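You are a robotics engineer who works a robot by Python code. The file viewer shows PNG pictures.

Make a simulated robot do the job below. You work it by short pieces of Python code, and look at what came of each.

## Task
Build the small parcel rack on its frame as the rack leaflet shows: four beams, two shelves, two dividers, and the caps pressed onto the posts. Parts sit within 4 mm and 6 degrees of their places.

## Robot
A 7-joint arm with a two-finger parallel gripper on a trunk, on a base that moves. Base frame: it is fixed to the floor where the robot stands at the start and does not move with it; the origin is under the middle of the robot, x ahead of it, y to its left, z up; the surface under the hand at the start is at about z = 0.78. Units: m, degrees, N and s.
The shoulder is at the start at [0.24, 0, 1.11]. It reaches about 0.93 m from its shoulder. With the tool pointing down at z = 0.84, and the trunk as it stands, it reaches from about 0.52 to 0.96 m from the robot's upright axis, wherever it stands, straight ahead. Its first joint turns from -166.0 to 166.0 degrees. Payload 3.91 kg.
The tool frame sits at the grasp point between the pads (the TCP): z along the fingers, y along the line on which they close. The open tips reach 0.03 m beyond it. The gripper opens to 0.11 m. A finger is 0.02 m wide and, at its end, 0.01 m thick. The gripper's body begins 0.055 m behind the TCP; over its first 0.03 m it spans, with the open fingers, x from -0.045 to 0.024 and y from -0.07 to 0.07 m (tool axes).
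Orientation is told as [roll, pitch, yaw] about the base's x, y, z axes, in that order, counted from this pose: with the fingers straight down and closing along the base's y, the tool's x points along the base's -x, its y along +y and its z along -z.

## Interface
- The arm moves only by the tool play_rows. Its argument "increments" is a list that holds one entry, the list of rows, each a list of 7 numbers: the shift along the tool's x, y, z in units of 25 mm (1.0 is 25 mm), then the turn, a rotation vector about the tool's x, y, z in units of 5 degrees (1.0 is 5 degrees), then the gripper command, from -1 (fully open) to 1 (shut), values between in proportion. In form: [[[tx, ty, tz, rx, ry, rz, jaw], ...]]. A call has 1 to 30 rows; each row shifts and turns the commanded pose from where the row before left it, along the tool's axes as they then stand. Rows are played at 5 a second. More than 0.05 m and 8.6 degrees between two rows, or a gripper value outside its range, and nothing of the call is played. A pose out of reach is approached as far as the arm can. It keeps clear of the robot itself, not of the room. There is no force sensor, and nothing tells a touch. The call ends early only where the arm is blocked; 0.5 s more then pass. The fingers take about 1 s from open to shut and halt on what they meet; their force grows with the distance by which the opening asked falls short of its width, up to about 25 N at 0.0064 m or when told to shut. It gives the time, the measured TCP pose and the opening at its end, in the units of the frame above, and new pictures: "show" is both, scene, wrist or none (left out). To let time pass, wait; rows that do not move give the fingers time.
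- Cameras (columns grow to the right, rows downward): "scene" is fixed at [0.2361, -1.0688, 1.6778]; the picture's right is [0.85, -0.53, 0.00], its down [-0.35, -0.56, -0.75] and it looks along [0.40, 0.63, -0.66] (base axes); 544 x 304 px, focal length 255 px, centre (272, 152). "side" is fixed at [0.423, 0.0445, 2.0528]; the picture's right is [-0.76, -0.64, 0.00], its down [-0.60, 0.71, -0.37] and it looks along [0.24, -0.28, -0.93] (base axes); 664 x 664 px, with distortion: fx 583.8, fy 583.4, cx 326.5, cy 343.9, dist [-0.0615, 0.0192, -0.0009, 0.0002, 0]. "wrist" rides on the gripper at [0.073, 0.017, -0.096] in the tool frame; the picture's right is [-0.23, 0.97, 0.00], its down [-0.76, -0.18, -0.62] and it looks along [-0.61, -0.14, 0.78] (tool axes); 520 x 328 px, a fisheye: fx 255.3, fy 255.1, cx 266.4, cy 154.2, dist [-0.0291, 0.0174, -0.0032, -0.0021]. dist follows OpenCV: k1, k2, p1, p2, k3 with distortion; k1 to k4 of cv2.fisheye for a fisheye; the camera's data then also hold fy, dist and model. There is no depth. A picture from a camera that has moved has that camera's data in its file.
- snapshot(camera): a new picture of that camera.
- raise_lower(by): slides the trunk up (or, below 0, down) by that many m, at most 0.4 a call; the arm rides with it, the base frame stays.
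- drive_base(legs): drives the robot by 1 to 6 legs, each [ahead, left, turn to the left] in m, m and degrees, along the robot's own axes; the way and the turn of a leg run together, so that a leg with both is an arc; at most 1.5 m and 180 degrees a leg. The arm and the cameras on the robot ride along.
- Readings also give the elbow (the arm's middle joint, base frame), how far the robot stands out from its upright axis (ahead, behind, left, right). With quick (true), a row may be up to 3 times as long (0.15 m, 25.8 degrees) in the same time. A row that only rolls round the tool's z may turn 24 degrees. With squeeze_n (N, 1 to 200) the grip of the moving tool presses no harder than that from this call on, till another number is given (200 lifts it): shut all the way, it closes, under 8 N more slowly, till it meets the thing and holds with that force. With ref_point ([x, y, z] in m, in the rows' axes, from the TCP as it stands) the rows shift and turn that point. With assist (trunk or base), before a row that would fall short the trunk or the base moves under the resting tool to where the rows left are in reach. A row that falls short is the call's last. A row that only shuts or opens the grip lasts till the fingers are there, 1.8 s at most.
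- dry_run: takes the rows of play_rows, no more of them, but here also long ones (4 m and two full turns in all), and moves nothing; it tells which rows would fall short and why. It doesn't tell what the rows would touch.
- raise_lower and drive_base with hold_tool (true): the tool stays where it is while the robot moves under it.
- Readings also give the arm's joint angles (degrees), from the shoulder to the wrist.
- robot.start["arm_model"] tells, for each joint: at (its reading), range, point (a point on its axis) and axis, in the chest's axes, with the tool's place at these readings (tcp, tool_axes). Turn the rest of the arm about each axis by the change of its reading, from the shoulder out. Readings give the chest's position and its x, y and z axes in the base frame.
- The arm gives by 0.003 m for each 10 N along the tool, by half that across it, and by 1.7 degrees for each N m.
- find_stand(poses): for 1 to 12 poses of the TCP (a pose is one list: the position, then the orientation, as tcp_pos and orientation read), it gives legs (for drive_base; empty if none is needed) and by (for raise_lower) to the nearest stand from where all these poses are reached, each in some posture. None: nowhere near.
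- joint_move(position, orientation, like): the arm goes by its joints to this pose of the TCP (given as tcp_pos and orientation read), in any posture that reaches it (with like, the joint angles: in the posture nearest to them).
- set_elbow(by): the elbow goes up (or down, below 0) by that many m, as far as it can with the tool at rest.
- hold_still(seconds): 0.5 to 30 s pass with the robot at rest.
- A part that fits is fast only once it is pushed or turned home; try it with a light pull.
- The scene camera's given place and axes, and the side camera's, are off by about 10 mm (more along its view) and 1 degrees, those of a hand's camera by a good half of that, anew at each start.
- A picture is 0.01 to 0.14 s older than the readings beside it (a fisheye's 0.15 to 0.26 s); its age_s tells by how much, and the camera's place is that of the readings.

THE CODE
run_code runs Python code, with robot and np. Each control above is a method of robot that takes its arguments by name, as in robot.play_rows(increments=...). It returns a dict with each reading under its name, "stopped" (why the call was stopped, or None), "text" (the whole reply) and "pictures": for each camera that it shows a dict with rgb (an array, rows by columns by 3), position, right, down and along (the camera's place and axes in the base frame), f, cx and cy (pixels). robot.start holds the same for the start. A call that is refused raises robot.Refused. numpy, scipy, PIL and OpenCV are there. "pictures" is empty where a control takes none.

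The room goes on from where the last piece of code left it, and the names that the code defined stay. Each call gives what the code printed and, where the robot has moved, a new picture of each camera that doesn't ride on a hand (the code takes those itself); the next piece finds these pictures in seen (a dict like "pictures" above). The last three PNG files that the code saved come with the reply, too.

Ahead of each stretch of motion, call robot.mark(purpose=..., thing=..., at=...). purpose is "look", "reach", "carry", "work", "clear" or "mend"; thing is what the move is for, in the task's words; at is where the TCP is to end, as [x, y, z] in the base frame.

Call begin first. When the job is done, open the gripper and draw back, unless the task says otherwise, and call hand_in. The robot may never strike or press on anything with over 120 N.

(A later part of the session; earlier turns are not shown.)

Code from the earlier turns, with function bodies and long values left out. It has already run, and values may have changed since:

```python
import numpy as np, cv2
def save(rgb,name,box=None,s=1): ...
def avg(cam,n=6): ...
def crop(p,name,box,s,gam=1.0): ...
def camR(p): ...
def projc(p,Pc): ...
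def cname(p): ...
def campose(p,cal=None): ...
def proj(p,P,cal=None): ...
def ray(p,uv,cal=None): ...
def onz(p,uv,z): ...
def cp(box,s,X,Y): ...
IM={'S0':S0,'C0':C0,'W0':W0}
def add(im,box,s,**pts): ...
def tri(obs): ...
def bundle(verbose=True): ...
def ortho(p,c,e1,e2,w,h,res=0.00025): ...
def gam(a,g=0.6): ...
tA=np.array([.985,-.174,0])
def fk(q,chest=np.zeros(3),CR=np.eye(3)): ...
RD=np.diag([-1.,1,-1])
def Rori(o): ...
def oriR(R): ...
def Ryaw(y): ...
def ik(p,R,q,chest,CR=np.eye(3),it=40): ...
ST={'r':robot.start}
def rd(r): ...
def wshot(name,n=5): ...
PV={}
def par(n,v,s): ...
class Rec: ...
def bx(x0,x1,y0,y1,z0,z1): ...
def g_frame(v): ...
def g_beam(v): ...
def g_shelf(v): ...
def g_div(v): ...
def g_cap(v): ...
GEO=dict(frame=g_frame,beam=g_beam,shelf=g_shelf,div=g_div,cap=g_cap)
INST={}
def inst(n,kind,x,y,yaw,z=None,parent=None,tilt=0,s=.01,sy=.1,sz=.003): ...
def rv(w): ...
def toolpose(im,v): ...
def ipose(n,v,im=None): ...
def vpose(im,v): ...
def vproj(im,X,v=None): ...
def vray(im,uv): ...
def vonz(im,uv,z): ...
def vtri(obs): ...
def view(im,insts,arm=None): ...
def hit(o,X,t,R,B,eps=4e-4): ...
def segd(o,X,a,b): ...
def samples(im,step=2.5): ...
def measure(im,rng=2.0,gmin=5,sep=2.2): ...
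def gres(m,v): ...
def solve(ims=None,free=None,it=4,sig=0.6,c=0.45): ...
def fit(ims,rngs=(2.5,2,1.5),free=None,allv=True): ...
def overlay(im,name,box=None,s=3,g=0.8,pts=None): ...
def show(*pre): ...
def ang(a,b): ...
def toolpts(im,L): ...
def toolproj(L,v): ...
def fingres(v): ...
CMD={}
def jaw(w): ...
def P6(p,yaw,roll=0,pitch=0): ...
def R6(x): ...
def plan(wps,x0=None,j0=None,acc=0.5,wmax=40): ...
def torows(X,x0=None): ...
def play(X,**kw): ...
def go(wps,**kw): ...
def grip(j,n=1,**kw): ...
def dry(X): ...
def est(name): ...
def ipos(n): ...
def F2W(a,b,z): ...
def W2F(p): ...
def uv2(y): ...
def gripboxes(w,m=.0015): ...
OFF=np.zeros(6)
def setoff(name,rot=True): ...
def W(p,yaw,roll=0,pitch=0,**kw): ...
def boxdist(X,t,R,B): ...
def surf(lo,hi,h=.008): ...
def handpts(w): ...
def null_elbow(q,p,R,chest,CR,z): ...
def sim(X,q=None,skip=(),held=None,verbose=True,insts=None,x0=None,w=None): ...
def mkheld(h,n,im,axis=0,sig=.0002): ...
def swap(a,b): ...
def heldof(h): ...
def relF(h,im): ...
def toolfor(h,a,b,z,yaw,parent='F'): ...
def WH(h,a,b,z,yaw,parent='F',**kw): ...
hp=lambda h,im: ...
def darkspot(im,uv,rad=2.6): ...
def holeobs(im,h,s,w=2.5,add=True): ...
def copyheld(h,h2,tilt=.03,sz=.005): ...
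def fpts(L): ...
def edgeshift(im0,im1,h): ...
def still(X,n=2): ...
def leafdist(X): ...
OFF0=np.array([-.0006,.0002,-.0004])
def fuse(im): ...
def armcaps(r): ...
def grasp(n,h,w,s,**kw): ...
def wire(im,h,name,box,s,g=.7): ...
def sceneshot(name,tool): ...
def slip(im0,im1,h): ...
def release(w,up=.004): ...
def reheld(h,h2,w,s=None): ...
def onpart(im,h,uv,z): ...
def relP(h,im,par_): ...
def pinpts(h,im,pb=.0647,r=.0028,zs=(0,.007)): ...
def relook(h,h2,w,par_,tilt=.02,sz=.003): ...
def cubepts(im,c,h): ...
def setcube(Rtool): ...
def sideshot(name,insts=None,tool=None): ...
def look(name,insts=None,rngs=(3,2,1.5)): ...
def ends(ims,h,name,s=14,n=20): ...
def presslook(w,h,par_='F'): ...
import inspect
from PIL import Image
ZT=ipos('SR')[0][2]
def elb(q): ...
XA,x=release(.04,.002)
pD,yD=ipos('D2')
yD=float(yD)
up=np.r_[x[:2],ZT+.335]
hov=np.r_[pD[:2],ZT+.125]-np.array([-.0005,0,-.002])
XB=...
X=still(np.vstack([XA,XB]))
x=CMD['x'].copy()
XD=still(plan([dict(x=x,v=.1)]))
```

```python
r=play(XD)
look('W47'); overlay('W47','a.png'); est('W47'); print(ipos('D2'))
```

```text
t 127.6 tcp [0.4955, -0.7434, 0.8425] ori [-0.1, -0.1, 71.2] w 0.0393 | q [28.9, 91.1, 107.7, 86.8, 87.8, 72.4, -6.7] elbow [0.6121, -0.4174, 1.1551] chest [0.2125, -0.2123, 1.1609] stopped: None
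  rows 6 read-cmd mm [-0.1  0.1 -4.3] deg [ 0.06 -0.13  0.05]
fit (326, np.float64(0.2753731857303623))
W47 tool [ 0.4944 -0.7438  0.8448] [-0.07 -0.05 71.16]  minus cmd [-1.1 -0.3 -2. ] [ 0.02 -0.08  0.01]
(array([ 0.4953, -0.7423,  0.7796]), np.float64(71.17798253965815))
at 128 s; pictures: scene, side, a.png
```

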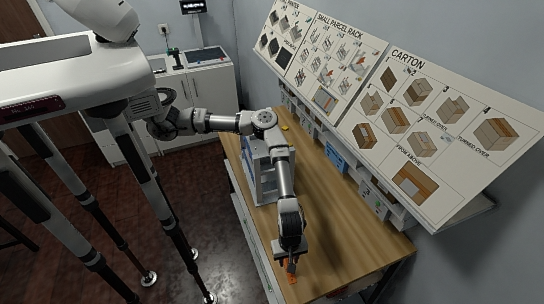

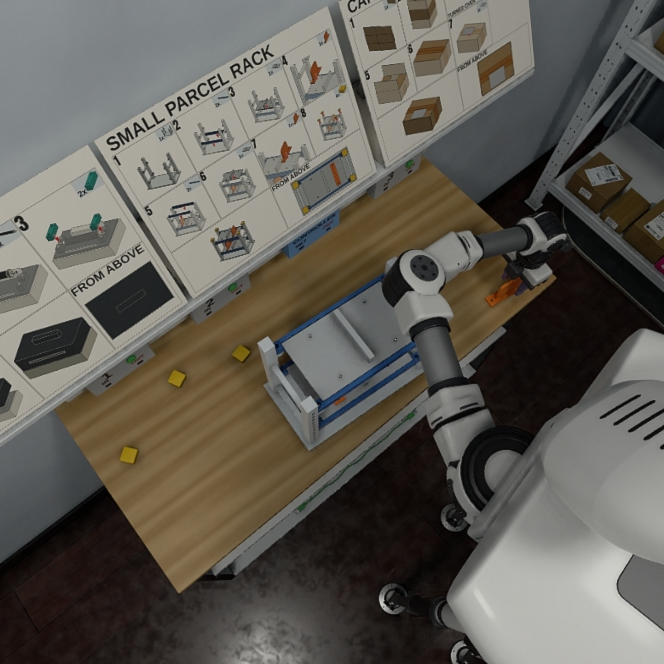

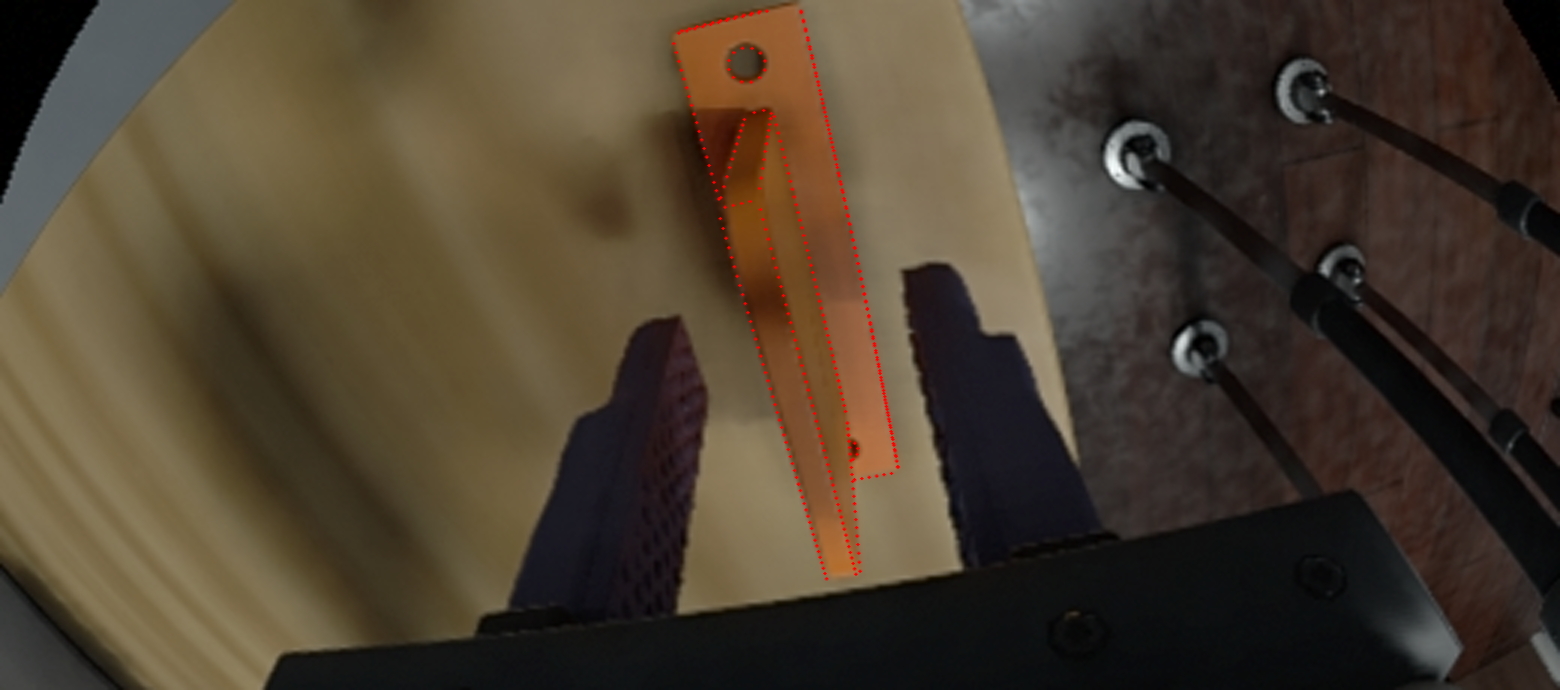

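```python
r=grasp('D2','HA','W48','S35')
overlay('W48','a.png')
ZP=PV['s_t']
OFF[:]=[.001,-.0013,-.0004,0.1,0,0]
x=CMD['x'].copy()
tgt=toolfor('HA',0,-.0647,ZP+.016,0,'US')-OFF
hi=toolfor('HA',0,-.0647,.075,0,'US')-OFF
wps=[W(np.r_[x[:2],x[2]+.06],x[5],v=.15,r=.04),
     W(np.r_[.535,-.64,hi[2]+.003],35,v=.23,r=.06),
     dict(x=hi,v=.22,r=.025),dict(x=tgt,v=.08)]
XC=still(plan(wps)); print(len(XC),np.linalg.norm(np.diff(XC[:,:3],axis=0),axis=1).max(),np.abs(np.diff(XC[:,5])).max())
print(XC.round(3))
o=sim(XC,held=heldof('HA'))
```

```text
t 128.6 tcp [0.4956, -0.7427, 0.8447] ori [-0.1, 0.0, 71.2] w 0.0052 | q [28.7, 91.1, 107.8, 87.0, 87.8, 72.4, -6.8] elbow [0.6124, -0.4207, 1.1578] chest [0.2125, -0.2123, 1.1608] stopped: None
  rows 1 read-cmd mm [ 0.   0.8 -2.1] deg [-0.03 -0.09  0.05]
fit (48171, np.float64(0.13162771215699207))
HA.x=1.15(0.17) HA.y=-0.05(0.13) HA.yaw=0.40(0.15) HA.z=-65.88(0.74) HA.rx=0.03(0.09) HA.ry=-0.03(0.11)
W48 tool [ 0.4951 -0.7434  0.8455] [-0.06  0.   71.23]  minus cmd [-0.5  0.1 -1.3] [-0.02 -0.05  0.08]
20 0.04588376494628115 7.924368869945301
[[  0.495  -0.743   0.857  -0.016   0.     71.147   1.   ]
 [  0.495  -0.742   0.884  -0.061   0.     71.066   1.   ]
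 [  0.497  -0.736   0.92   -0.094   0.     68.81    1.   ]
 [  0.503  -0.72    0.961  -0.1     0.     63.323   1.   ]
 [  0.51   -0.702   1.002  -0.1     0.     57.183   1.   ]
 [  0.517  -0.685   1.044  -0.1     0.     51.042   1.   ]
 [  0.523  -0.667   1.086  -0.1     0.     44.901   1.   ]
 [  0.531  -0.646   1.125  -0.101   0.001  38.24    1.   ]
 [  0.544  -0.613   1.148  -0.105   0.003  30.329   1.   ]
 [  0.56   -0.574   1.153  -0.111   0.008  22.405   1.   ]
 [  0.576  -0.533   1.152  -0.118   0.012  14.524   1.   ]
 [  0.592  -0.492   1.152  -0.125   0.017   6.644   1.   ]
 [  0.609  -0.451   1.151  -0.132   0.022  -1.237   1.   ]
 [  0.625  -0.41    1.151  -0.139   0.027  -9.115   1.   ]
 [  0.636  -0.382   1.14   -0.144   0.03  -14.605   1.   ]
 [  0.637  -0.379   1.122  -0.145   0.03  -15.169   1.   ]
 [  0.637  -0.379   1.106  -0.145   0.03  -15.169   1.   ]
 [  0.637  -0.379   1.096  -0.145   0.03  -15.169   1.   ]
 [  0.637  -0.379   1.096  -0.145   0.03  -15.169   1.   ]
 [  0.637  -0.379   1.096  -0.145   0.03  -15.169   1.   ]]
sim rows 20 ik err 0.0000 q end [-34.16  90.64  66.67 125.53  75.35 108.37 100.88   1.18] min [-34.2  90.6  62.   86.9  66.6  73.3  -6.3   1.2] max [ 28.6 110.5 106.9 125.5  86.9 110.7 100.9   1.3]
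  near: held-US 16@17, held-UF 20@17, held-UB 20@17, held-F 31@13
at 129 s; pictures: scene, side, a.png
```

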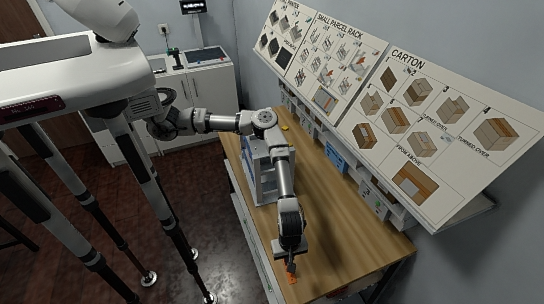

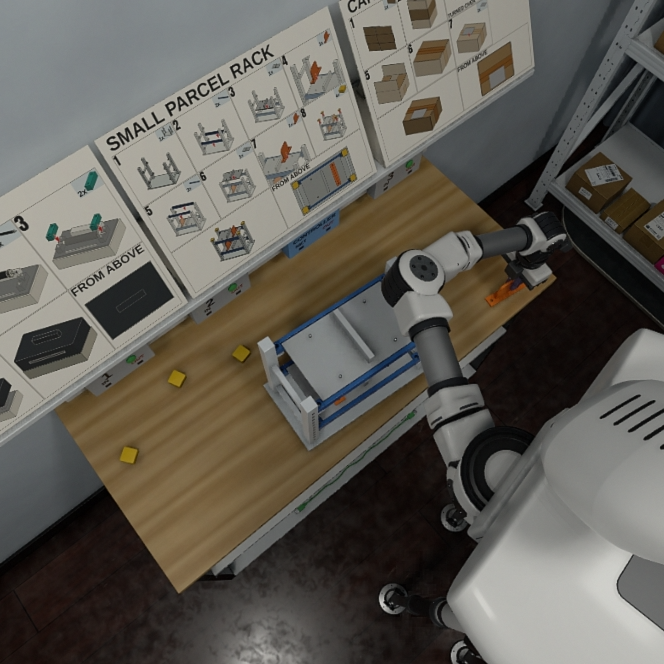

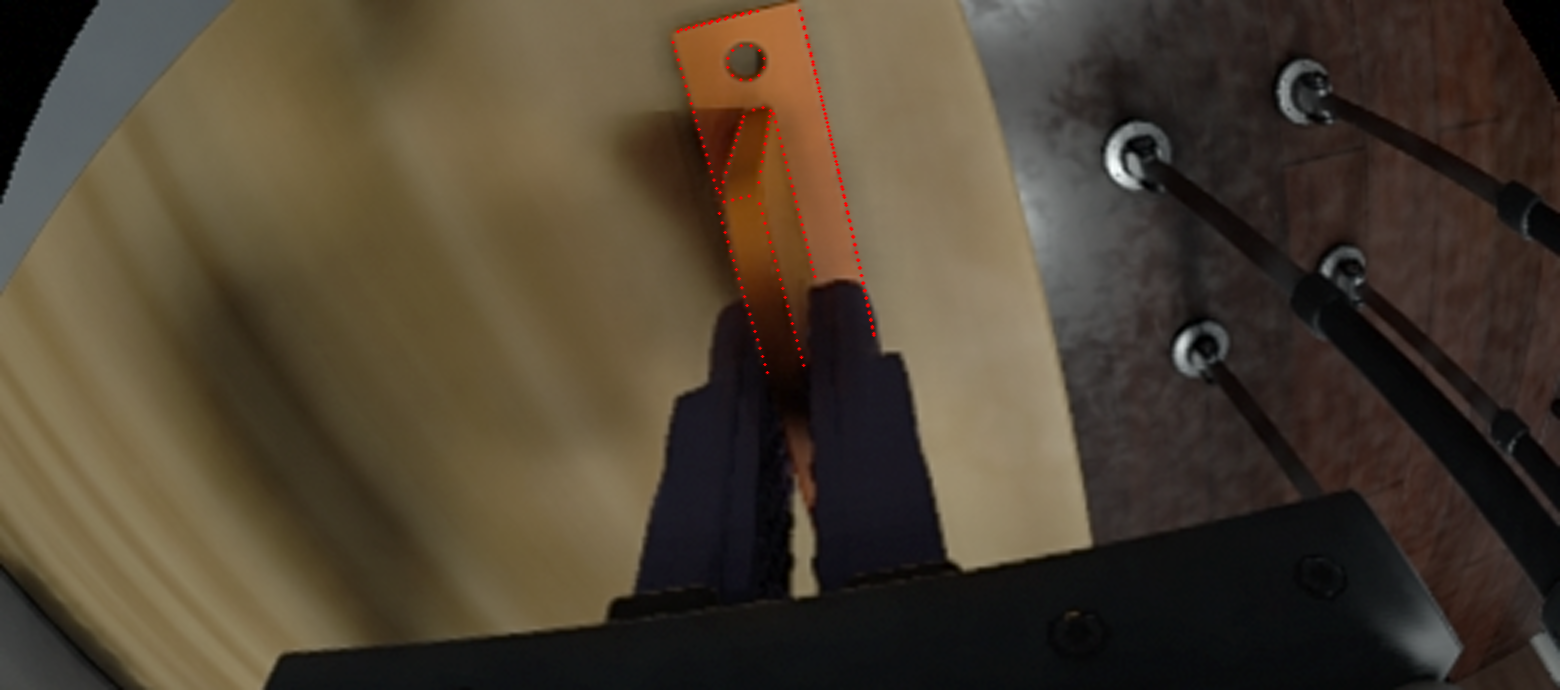

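```python
robot.mark(purpose='carry',thing='upper divider',at=[float(v) for v in toolfor('HA',0,-.0647,ZP,0,'US')[:3]])
r=play(XC)
reheld('HA','HB','W49','S36')
relP('HB','W49','US'); show('US.')
overlay('W49','a.png'); overlay('S36','b.png',(260,230,480,450),5)
```

```text
t 132.8 tcp [0.6381, -0.3796, 1.0953] ori [-0.1, -0.1, -15.1] w 0.0052 | q [-38.3, 100.7, 71.6, 126.0, 70.4, 98.1, 103.9] elbow [0.6104, -0.0243, 1.2378] chest [0.2125, -0.2123, 1.1609] stopped: None
  rows 20 read-cmd mm [ 0.9 -0.5 -1. ] deg [ 0.01 -0.14  0.07]
fit (584, np.float64(0.20993681879627912))
fit (748, np.float64(0.18232128385725588))
HA.x=1.15(0.17) HA.y=-0.05(0.13) HA.yaw=0.40(0.15) HA.z=-65.88(0.74) HA.rx=0.03(0.09) HA.ry=-0.03(0.11)
HB.x=0.52(0.20) HB.y=-0.33(0.09) HB.yaw=-0.06(0.13) HB.z=-66.22(0.77) HB.rx=0.03(0.10) HB.ry=1.06(0.50)
fit (49265, np.float64(0.1321208138712183))
W49 tool [ 0.6377 -0.3796  1.0962] [ -0.1   -0.04 -15.09]  minus cmd [ 0.5 -0.5 -0.1] [ 0.02 -0.08  0.08]
HB in frame: centre [ -1.44 -63.73 250.44] yaw,pitch,roll [-0.21  0.98 -0.07]
HB in US : centre [ -1.35 -64.41  21.49] yaw,pitch,roll [-0.22  0.84 -0.17]
US.x=-0.15(0.24) US.y=0.72(0.08) US.yaw=-0.00(0.07) US.z=229.06(0.22) US.rx=0.10(0.07) US.ry=0.14(0.15)
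at 133 s; pictures: scene, side, a.png, b.png
```

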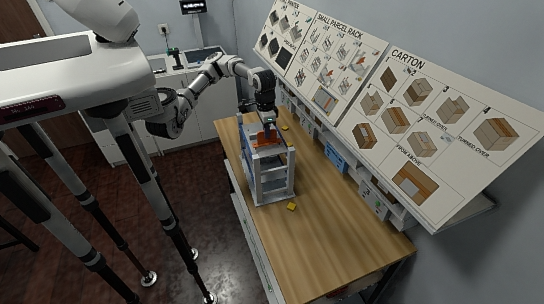

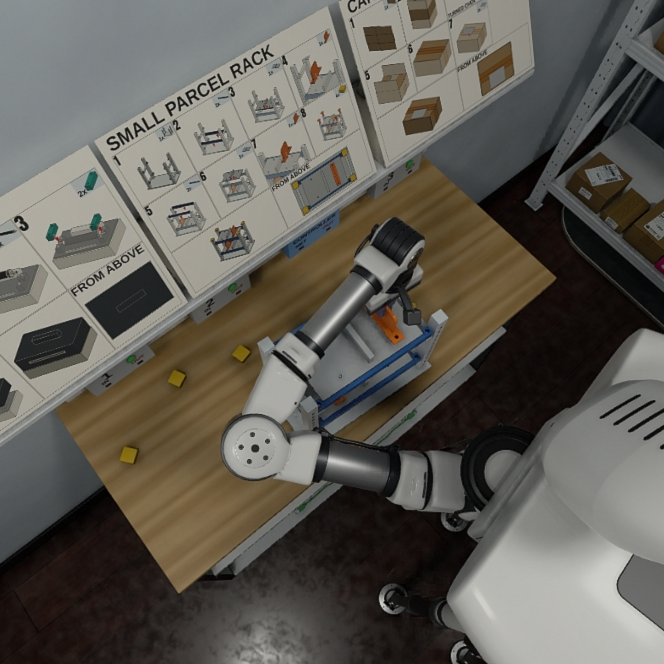

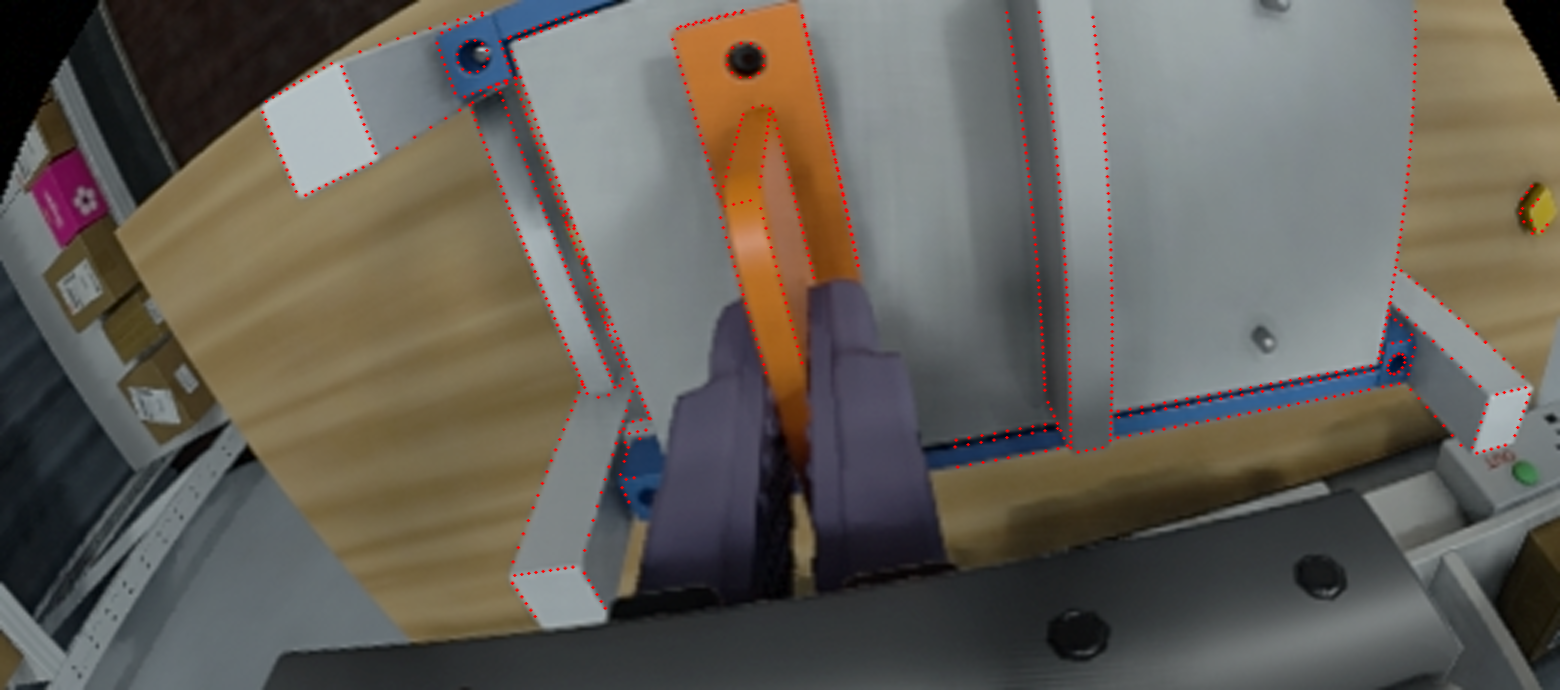

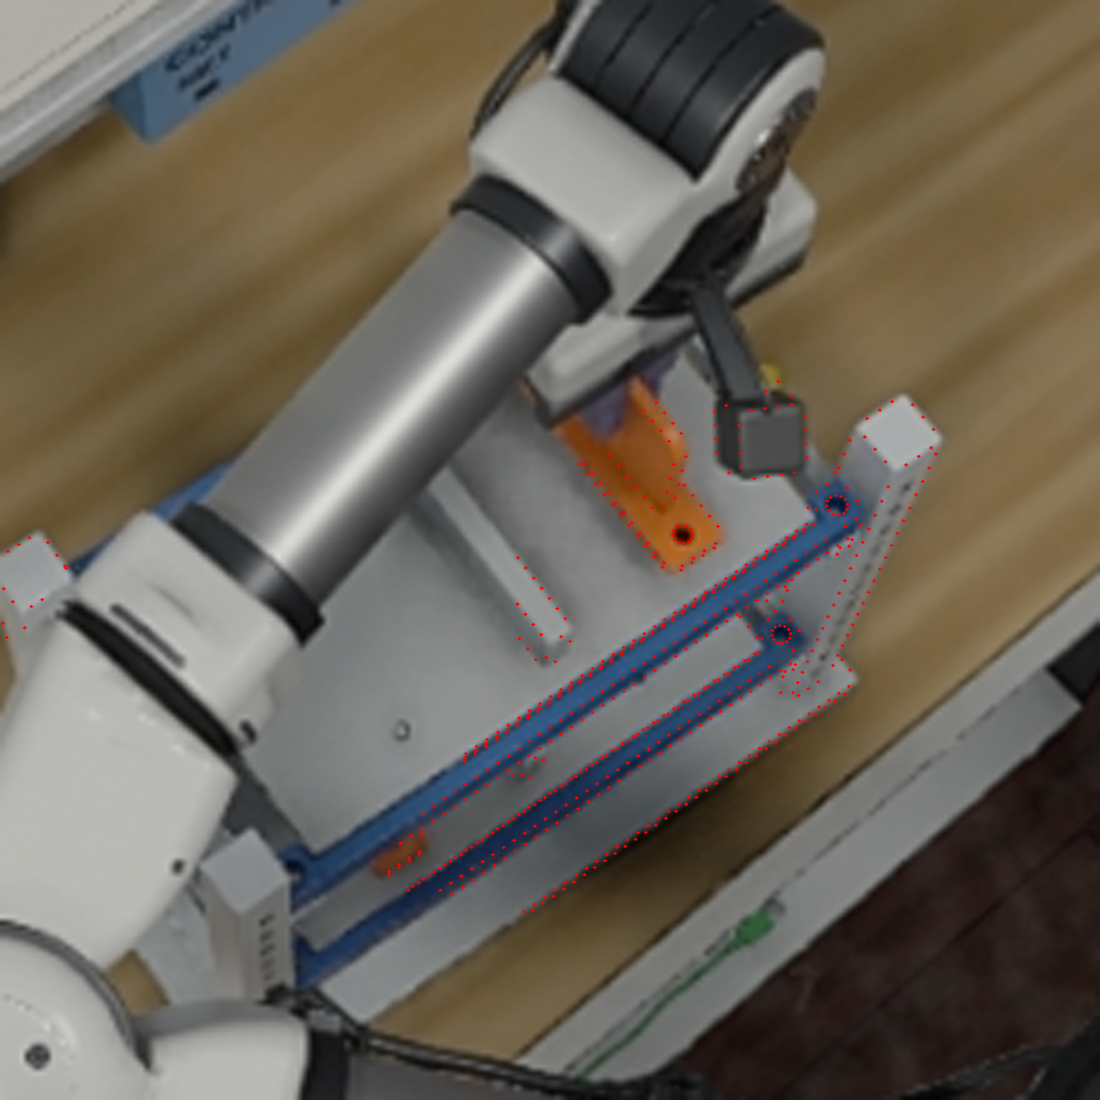

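```python
relP('HA','W49','US')
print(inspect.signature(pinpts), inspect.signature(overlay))
A=IM['W48']['rgb'][0:70,215:295]; B=IM['W49']['rgb'][0:70,215:295]
im=np.hstack([A,B]); Image.fromarray(np.clip(im,0,255).astype(np.uint8)).resize((1600,700),Image.BICUBIC).save('b.png')
pp=pinpts('US','W49'); print(np.shape(pp))
overlay('W49','a.png',(225,0,275,45),24,1.6,pp)
```

```text
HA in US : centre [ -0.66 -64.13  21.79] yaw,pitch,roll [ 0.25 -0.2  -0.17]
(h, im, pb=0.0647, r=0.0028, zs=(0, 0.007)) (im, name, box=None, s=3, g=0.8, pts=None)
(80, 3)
at 133 s; pictures: b.png, a.png
```

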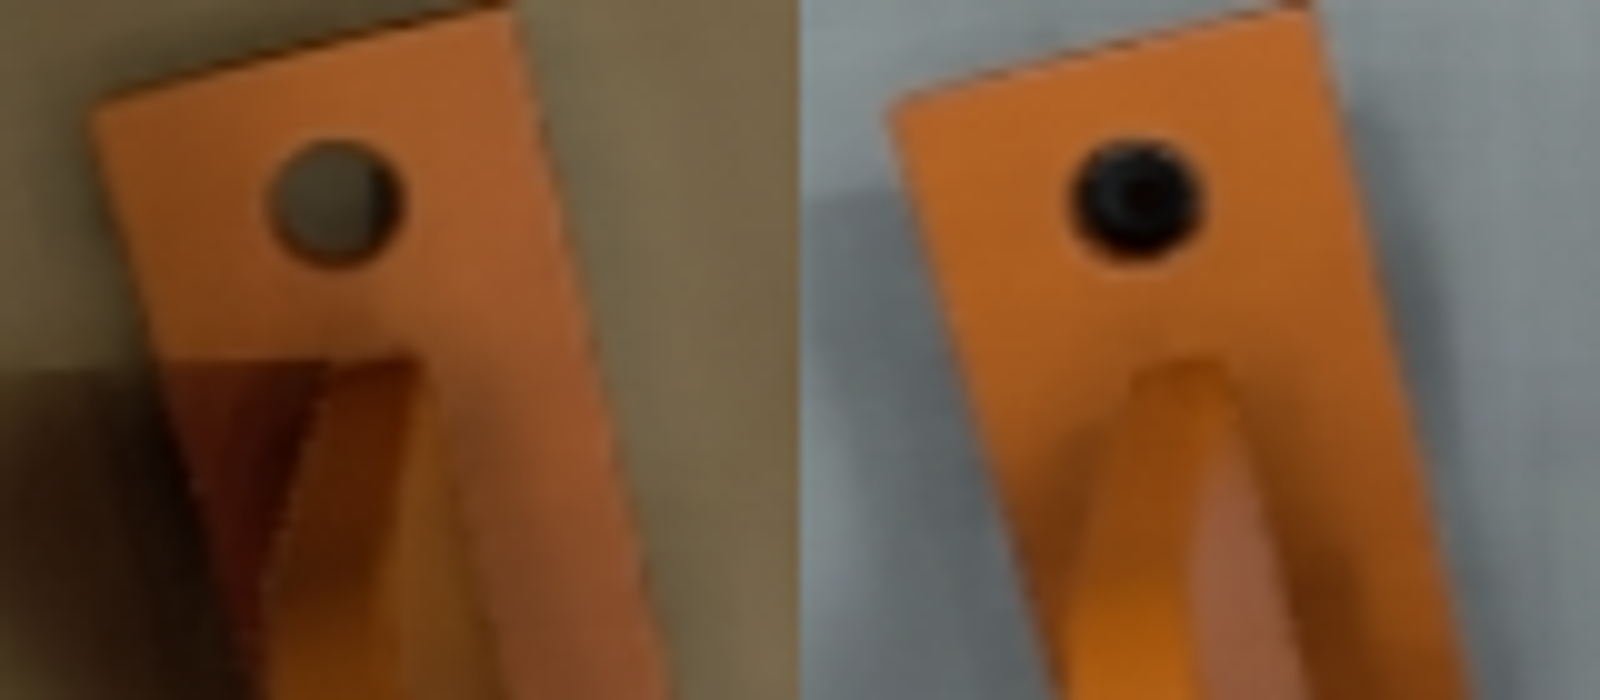

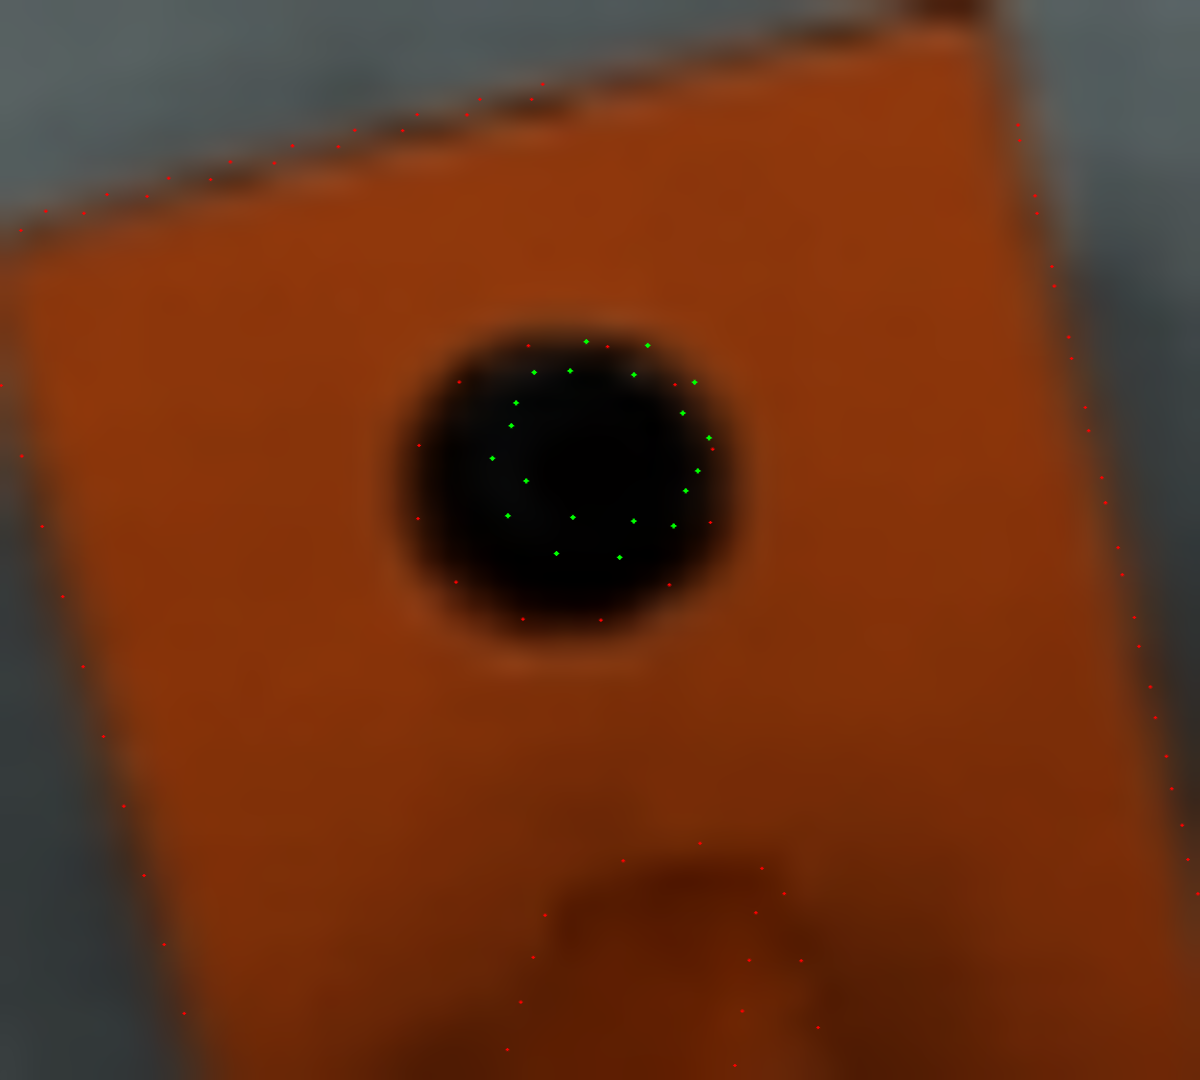

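```python
x=CMD['x'].copy()
t0,R0=ipose('F',PV)
d=R0@np.array([.0006,-.0003,0])
x1=x.copy(); x1[:3]+=d; x1[2]-=.003
x2=x1.copy(); x2[2]=x[2]-(.0217-ZP)-.0022
X=still(plan([dict(x=x1,v=.02,r=.001),dict(x=x2,v=.02)]))
r=play(X)
presslook('W50','HA' if False else 'HB','US'); relP('HA','W50','US'); overlay('W50','a.png')
A=IM['W49']['rgb'][0:70,215:295]; B=IM['W50']['rgb'][0:70,215:295]
im=np.hstack([A,B]); Image.fromarray(np.clip(im,0,255).astype(np.uint8)).resize((1600,700),Image.BICUBIC).save('b.png')
```

```text
t 134.3 tcp [0.6362, -0.38, 1.0782] ori [-0.2, -0.1, -15.1] w 0.0052 | q [-38.4, 99.4, 73.7, 127.0, 72.6, 96.7, 103.7] elbow [0.6103, -0.023, 1.2257] chest [0.2122, -0.2124, 1.1611] stopped: None
  rows 7 read-cmd mm [-1.5 -0.5  0.6] deg [-0.09 -0.11  0.07]
fit (653, np.float64(0.16933592722633473))
W50 tool [ 0.6375 -0.3806  1.0787] [ -0.18  -0.03 -15.12]  minus cmd [-0.2 -1.1  1.1] [-0.05 -0.05  0.05]
HB in US : centre [ -1.23 -65.51   3.96] yaw,pitch,roll [-0.24  0.85 -0.25]
HA in US : centre [ -0.55 -65.23   4.25] yaw,pitch,roll [ 0.22 -0.2  -0.25]
at 134 s; pictures: scene, side, a.png, b.png
```

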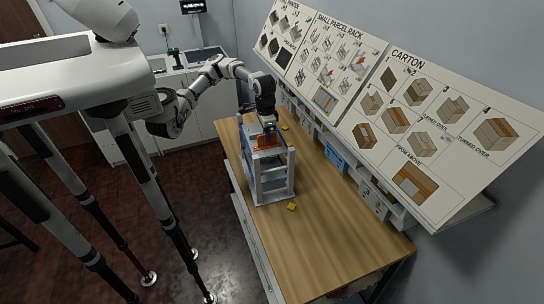

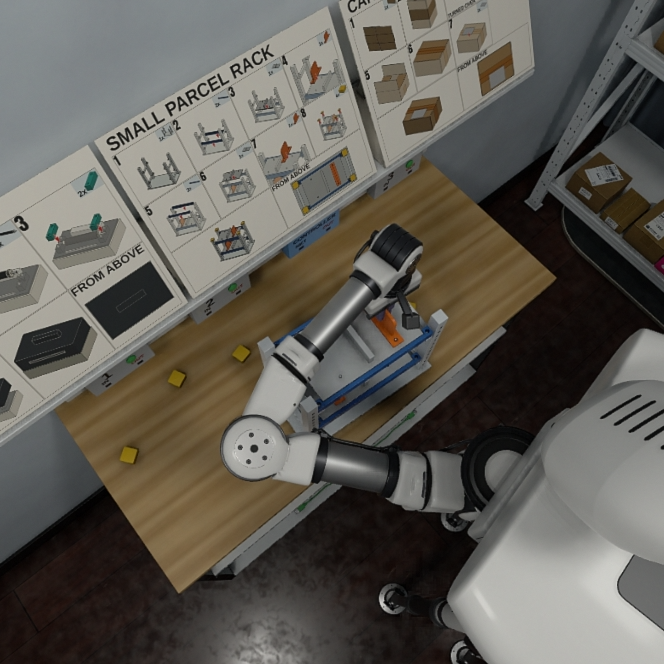

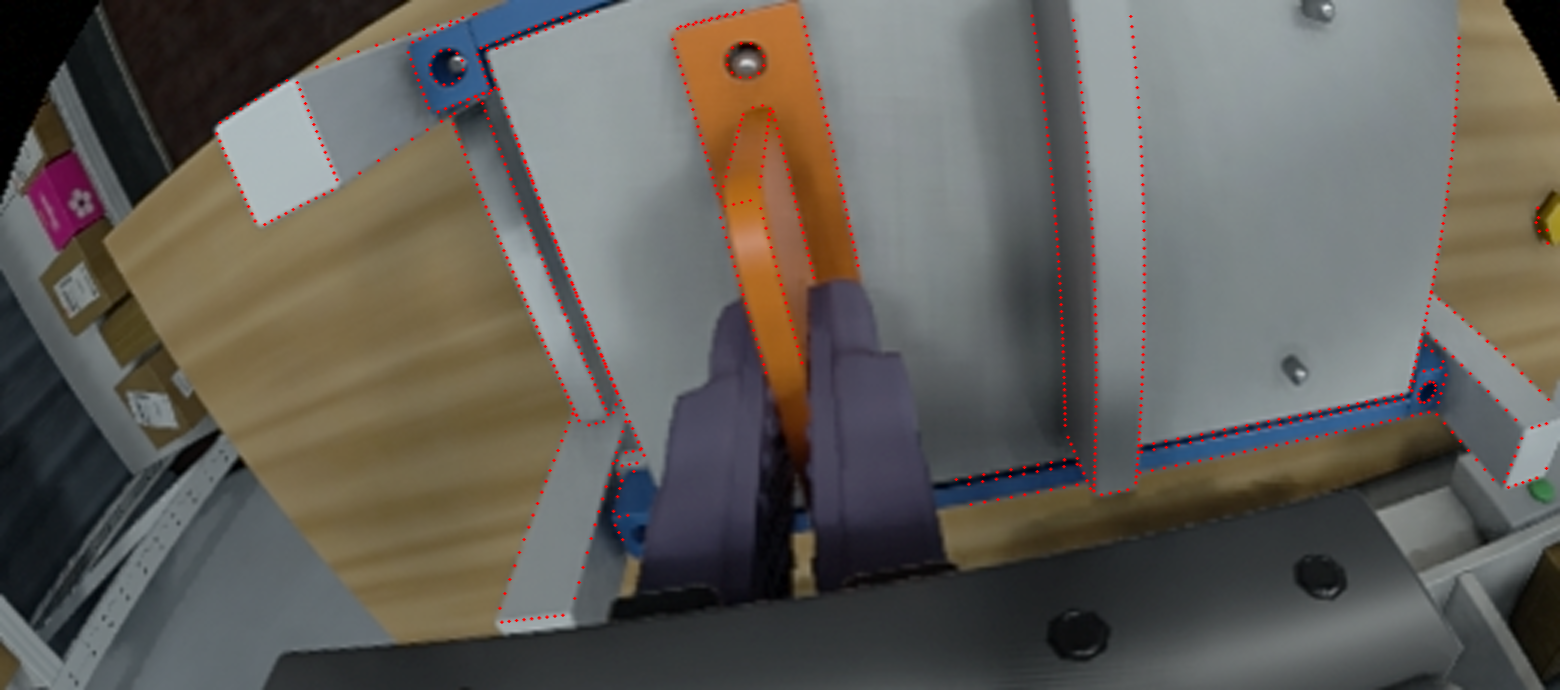

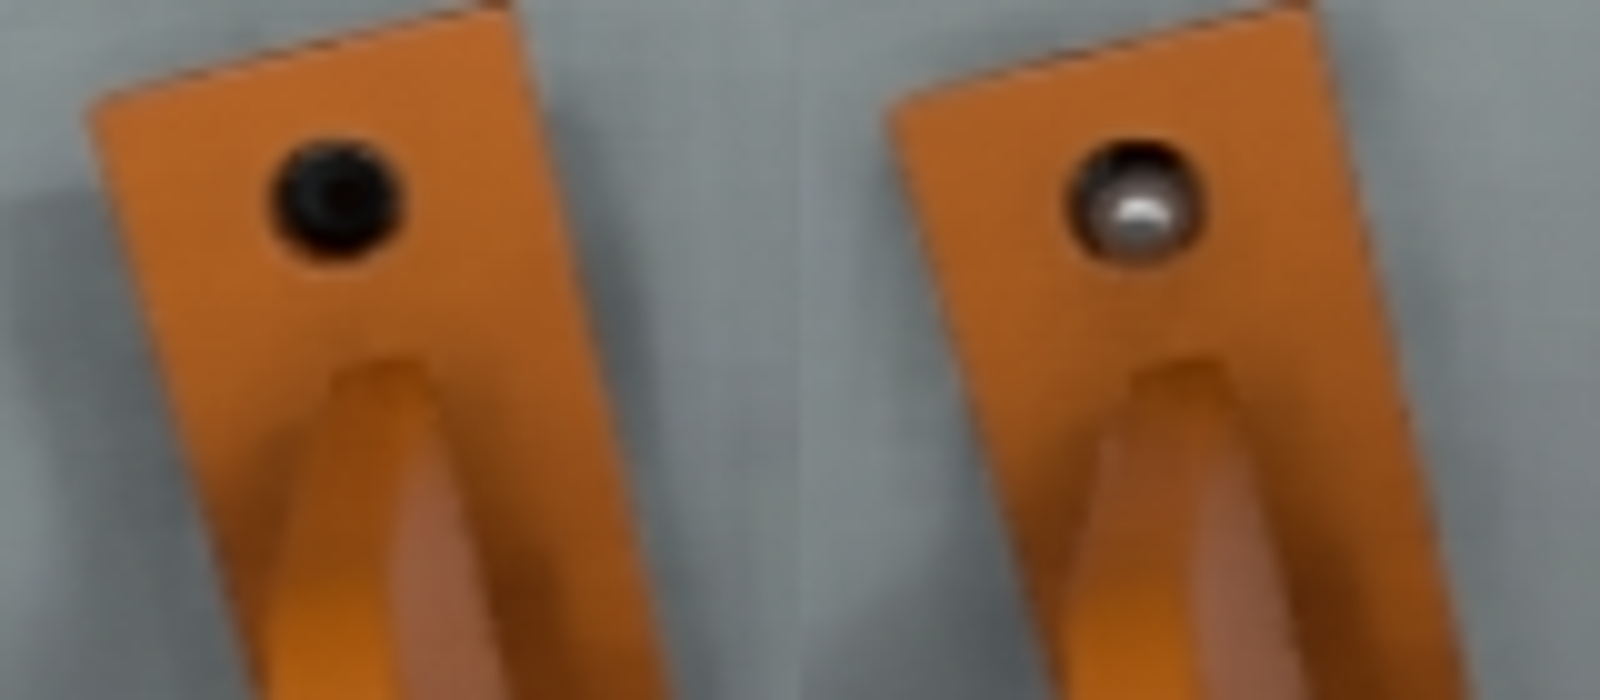

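```python
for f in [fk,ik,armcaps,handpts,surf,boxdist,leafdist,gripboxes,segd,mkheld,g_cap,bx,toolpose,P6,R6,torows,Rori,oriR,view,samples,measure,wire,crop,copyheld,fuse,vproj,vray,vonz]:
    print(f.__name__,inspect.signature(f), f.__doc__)
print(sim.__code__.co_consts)
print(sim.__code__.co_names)
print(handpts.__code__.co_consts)
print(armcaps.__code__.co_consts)
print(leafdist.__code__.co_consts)
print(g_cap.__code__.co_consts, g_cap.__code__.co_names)
print({k:round(v,5) for k,v in PV.items() if '.' not in k})
print([ (j['range']) for j in robot.start['arm_model']['joints']] if 'joints' in robot.start['arm_model'] else robot.start['arm_model'])
```

```text
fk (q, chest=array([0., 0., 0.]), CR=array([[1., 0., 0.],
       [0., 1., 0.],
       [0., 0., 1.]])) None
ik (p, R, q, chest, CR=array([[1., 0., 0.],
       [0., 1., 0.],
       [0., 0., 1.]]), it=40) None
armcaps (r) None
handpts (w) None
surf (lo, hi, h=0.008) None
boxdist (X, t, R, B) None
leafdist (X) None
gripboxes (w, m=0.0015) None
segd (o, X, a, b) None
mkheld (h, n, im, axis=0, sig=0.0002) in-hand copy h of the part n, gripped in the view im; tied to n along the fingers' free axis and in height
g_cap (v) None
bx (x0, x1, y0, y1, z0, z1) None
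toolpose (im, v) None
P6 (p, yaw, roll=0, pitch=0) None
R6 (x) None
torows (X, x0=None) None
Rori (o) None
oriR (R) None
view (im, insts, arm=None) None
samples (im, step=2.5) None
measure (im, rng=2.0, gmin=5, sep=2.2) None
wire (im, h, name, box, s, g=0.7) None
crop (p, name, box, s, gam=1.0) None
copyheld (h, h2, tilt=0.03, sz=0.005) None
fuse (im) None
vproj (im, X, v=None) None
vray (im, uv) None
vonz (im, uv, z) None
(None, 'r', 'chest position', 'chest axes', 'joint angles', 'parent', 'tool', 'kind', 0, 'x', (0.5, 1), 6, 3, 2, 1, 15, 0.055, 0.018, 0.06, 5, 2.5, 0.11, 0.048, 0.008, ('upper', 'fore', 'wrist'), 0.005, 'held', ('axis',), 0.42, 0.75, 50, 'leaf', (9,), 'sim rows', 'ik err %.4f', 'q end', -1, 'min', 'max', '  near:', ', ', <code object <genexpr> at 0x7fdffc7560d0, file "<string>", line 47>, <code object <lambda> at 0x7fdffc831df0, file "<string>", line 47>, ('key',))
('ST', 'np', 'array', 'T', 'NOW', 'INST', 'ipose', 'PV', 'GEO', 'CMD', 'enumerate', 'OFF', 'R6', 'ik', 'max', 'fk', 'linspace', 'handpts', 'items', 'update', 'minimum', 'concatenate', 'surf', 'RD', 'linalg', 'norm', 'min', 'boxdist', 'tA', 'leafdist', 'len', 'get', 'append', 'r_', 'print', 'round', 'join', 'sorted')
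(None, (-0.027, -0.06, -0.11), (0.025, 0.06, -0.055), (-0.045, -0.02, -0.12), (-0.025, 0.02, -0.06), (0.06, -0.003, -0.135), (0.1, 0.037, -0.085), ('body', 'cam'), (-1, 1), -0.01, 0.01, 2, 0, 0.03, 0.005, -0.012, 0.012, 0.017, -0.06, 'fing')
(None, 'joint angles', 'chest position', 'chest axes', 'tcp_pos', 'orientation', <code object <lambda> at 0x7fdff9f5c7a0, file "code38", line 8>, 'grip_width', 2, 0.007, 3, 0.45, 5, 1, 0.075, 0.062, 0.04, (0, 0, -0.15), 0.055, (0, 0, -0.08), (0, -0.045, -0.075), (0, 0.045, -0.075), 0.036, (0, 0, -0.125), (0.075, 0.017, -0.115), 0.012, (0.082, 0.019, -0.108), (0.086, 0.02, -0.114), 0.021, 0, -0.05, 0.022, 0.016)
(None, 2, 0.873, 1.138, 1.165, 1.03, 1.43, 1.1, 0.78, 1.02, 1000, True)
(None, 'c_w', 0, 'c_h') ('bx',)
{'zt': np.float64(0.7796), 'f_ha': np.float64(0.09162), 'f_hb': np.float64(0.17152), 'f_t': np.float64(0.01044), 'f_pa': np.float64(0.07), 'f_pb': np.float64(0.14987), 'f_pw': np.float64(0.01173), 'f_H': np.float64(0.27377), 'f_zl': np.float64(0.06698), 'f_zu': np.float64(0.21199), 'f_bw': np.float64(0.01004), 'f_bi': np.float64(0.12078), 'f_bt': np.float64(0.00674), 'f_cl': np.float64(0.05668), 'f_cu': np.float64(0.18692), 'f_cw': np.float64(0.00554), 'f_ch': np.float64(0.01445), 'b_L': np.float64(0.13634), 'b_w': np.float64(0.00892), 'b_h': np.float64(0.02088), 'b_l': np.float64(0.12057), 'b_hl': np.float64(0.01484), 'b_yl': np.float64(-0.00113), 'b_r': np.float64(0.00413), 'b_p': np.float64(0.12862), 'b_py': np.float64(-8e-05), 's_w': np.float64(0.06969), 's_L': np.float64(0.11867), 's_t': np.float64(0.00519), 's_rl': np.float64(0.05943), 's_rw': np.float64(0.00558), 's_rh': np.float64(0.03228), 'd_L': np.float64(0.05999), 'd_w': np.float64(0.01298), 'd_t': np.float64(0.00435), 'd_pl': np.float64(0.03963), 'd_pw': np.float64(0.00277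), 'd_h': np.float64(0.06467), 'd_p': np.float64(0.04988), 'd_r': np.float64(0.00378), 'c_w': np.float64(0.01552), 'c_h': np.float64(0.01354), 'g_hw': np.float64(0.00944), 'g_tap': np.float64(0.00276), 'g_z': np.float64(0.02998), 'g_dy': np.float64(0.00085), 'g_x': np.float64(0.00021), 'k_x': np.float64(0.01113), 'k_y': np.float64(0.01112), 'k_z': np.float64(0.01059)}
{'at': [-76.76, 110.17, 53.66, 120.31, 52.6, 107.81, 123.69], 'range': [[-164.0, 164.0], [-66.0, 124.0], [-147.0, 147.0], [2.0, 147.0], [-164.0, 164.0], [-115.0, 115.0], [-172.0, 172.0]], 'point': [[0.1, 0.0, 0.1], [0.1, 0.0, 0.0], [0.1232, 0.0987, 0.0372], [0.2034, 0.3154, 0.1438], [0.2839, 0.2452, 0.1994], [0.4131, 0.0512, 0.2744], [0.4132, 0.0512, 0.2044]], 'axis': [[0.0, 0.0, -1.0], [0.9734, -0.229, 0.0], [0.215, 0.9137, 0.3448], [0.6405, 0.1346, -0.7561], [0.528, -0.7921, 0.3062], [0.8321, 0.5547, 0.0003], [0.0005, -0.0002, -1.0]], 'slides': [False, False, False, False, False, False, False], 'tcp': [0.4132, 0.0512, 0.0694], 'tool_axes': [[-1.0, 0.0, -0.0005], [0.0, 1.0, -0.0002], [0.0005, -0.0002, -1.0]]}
at 134 s; pictures: none, as the robot has not moved
```

```python
r=ST['r']; q=np.array(r['joint angles'],float); chest=np.array(r['chest position']); CR=np.array(r['chest axes']).T
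o=fk(q,chest,CR); print(len(o),[np.shape(a) for a in o]); print(o)
hp_=handpts(.05); print(type(hp_), {k:np.shape(v) for k,v in hp_.items()} if isinstance(hp_,dict) else None)
print(GEO['frame'](PV) if callable(GEO['frame']) else None)
print(RD)
for n in ['c1','c2','c3','c4']: print(n,W2F(ipos(n)[0]),ipos(n), ipos(n)[0]@tA)
```

```text
4 [(3,), (3, 3), (7, 3), (7, 3)]
(array([ 0.6364, -0.3801,  1.0795]), array([[-0.9654,  0.261 ,  0.0005],
       [ 0.261 ,  0.9654, -0.0063],
       [-0.0022, -0.006 , -1.    ]]), array([[ 0.3122, -0.2131,  1.2611],
       [ 0.3122, -0.2131,  1.1611],
       [ 0.3961, -0.1475,  1.1788],
       [ 0.6116, -0.0221,  1.2298],
       [ 0.6425, -0.1359,  1.2544],
       [ 0.6363, -0.3788,  1.2845],
       [ 0.6364, -0.3793,  1.2145]]), array([[ 0.0003,  0.    , -1.    ],
       [ 0.6158, -0.788 ,  0.0002],
       [ 0.7774,  0.6075,  0.1636],
       [ 0.2967, -0.1247, -0.9468],
       [-0.0248, -0.9921,  0.1229],
       [ 0.9997, -0.0249,  0.0007],
       [ 0.0005, -0.0063, -1.    ]]))
<class 'dict'> {'body': (680, 3), 'cam': (216, 3), 'fing': (452, 3)}
([[[np.float64(-0.09162328343386938), np.float64(-0.1715204899899816), 0], [np.float64(0.09162328343386938), np.float64(0.1715204899899816), np.float64(0.010443947860140395)]], [[np.float64(-0.08173047082601961), np.float64(-0.16160145405484386), np.float64(0.010443947860140395)], [np.float64(-0.058273893008968146), np.float64(-0.1381448762377924), np.float64(0.27377128194911715)]], [[np.float64(-0.08004715467852327), np.float64(-0.1381448762377924), np.float64(0.06024394587596653)], [np.float64(-0.05995720915646449), np.float64(-0.12078434836864374), np.float64(0.06698424637816158)]], [[np.float64(-0.08004715467852327), np.float64(-0.1381448762377924), np.float64(0.20525265709107024)], [np.float64(-0.05995720915646449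), np.float64(-0.12078434836864374), np.float64(0.21199295759326528)]], [[np.float64(-0.08173047082601961), np.float64(0.1381448762377924), np.float64(0.010443947860140395)], [np.float64(-0.058273893008968146), np.float64(0.16160145405484386), np.float64(0.27377128194911715)]], [[np.float64(-0.08004715467852327), np.float64(0.12078434836864374), np.float64(0.06024394587596653)], [np.float64(-0.05995720915646449), np.float64(0.1381448762377924), np.float64(0.06698424637816158)]], [[np.float64(-0.08004715467852327), np.float64(0.12078434836864374), np.float64(0.20525265709107024)], [np.float64(-0.05995720915646449), np.float64(0.1381448762377924), np.float64(0.21199295759326528)]], [[np.float64(0.058273893008968146), np.float64(-0.16160145405484386), np.float64(0.010443947860140395)], [np.float64(0.08173047082601961), np.float64(-0.1381448762377924), np.float64(0.27377128194911715)]], [[np.float64(0.05995720915646449), np.float64(-0.1381448762377924), np.float64(0.06024394587596653)], [np.float64(0.08004715467852327), np.float64(-0.12078434836864374), np.float64(0.06698424637816158)]], [[np.float64(0.05995720915646449), np.float64(-0.1381448762377924), np.float64(0.20525265709107024)], [np.float64(0.08004715467852327), np.float64(-0.12078434836864374), np.float64(0.21199295759326528)]], [[np.float64(0.058273893008968146), np.float64(0.1381448762377924), np.float64(0.010443947860140395)], [np.float64(0.08173047082601961), np.float64(0.16160145405484386), np.float64(0.27377128194911715)]], [[np.float64(0.05995720915646449), np.float64(0.12078434836864374), np.float64(0.06024394587596653)], [np.float64(0.08004715467852327), np.float64(0.1381448762377924), np.float64(0.06698424637816158)]], [[np.float64(0.05995720915646449), np.float64(0.12078434836864374), np.float64(0.20525265709107024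)], [np.float64(0.08004715467852327), np.float64(0.1381448762377924), np.float64(0.21199295759326528)]], [[np.float64(-0.058273893008968146), np.float64(-0.15541287226805503), np.float64(0.042231375465609754)], [np.float64(0.058273893008968146), np.float64(-0.14433345802458122), np.float64(0.056677017011300936)]], [[np.float64(-0.058273893008968146), np.float64(-0.15541287226805503), np.float64(0.172469793713458)], [np.float64(0.058273893008968146), np.float64(-0.14433345802458122), np.float64(0.1869154352591492)]], [[np.float64(-0.058273893008968146), np.float64(0.14433345802458122), np.float64(0.042231375465609754)], [np.float64(0.058273893008968146), np.float64(0.15541287226805503), np.float64(0.056677017011300936)]], [[np.float64(-0.058273893008968146), np.float64(0.14433345802458122), np.float64(0.172469793713458)], [np.float64(0.058273893008968146), np.float64(0.15541287226805503), np.float64(0.1869154352591492)]]], [])
[[-1.  0.  0.]
 [ 0.  1.  0.]
 [ 0.  0. -1.]]
c1 [0.1239 0.4999 0.    ] (array([0.9044, 0.1321, 0.7796]), np.float64(-151.77642558210422)) 0.8678790480630547
c2 [0.2172 0.3256 0.    ] (array([ 0.9497, -0.0604,  0.7796]), np.float64(-163.77766716380106)) 0.9459359038648855
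c3 [0.1846 0.1718 0.    ] (array([ 0.8786, -0.2006,  0.7796]), np.float64(-174.90786439911255)) 0.9002891169086588
c4 [ 0.054  -0.2175  0.    ] (array([ 0.652 , -0.5431,  0.7796]), np.float64(28.813928172802246)) 0.7367677672315595
at 134 s; pictures: none, as the robot has not moved
```

```python
QR=np.array(robot.start['arm_model']['range'])
def obst(extra=()):
    L=[]
    for n in ['F','US','UB','UF','LS']+list(extra):
        t,R=ipose(n,PV); B=np.array(GEO[INST[n]['kind']](PV)[0],float); L.append((n,t,R,B))
    t,R=ipose('US',PV); L.append(('UD',t+R@np.array([0,-.0647,.0052]),R,np.array(GEO['div'](PV)[0],float)))
    return L
OB=obst()
def bd(X,t,R,B):
    Y=(X-t)@R; d=np.maximum(np.maximum(B[None,:,0]-Y[:,None],Y[:,None]-B[None,:,1]),0); return np.linalg.norm(d,axis=2).min(1)
def clr(q,chest,CR,w=.055):
    p,R,P,A=fk(q,chest,CR); Rt=R@RD.T if False else R
    ln=lambda a,b,n=12: a+np.linspace(0,1,n)[:,None]*(b-a)
    G={'upper':(ln(P[1],P[3]),.06),'elbow':(ln(P[3]-.03*A[3],P[3]+.03*A[3],3),.06),'fore':(ln(P[3],P[5]),.05),
       'wrist':(np.vstack([ln(P[5],p-R[:,2]*.12,6),ln(P[5]-.015*A[5],P[5]+.015*A[5],3)]),.05)}
    for k,v in handpts(w).items(): G[k]=(p+(v@RD)@RD.T@R.T if False else p+v@R.T,0)
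    out={}
    for k,(X,rad) in G.items():
        out[k+'-rack']=min(bd(X,t,Rr,B).min() for n,t,Rr,B in OB)-rad
        out[k+'-leaf']=np.min(leafdist(X))-rad
    return out
def circle(p,R,q0,chest,CR,zs):
    res=ik(p,R,q0,chest,CR); q=res[0] if isinstance(res,tuple) else res
    return [null_elbow(q,p,R,chest,CR,z) for z in zs]
print(type(ik(np.array([.6,-.4,1.05]),Rori([0,0,0]),q,chest,CR)), ik(np.array([.6,-.4,1.05]),Rori([0,0,0]),q,chest,CR))
print(leafdist(np.array([[.85,0,1.15],[.9,0,1.0],[1.05,0,.85]])))
print(clr(q,chest,CR))
```

```text
<class 'tuple'> (array([-35.3709, 100.7109,  77.8993, 132.2681,  73.9467,  91.5744,  81.3447]), np.float64(1.1923437974737748e-08))
[ 0.0357  0.1335 -0.0143]
{'upper-rack': np.float64(0.13310916102945874), 'upper-leaf': np.float64(0.21446314877550016), 'elbow-rack': np.float64(0.12805192482543448), 'elbow-leaf': np.float64(0.19984588168345663), 'fore-rack': np.float64(0.14266681878270893), 'fore-leaf': np.float64(0.16605614861637452), 'wrist-rack': np.float64(0.07106677217310865), 'wrist-leaf': np.float64(0.13346377442520574), 'body-rack': np.float64(0.055953294088050984), 'body-leaf': np.float64(0.13347760009765625), 'cam-rack': np.float64(0.08906048377820112), 'cam-leaf': np.float64(0.23661529541015622), 'fing-rack': np.float64(0.023307823941220017), 'fing-leaf': np.float64(0.164173095703125)}
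at 134 s; pictures: none, as the robot has not moved
```

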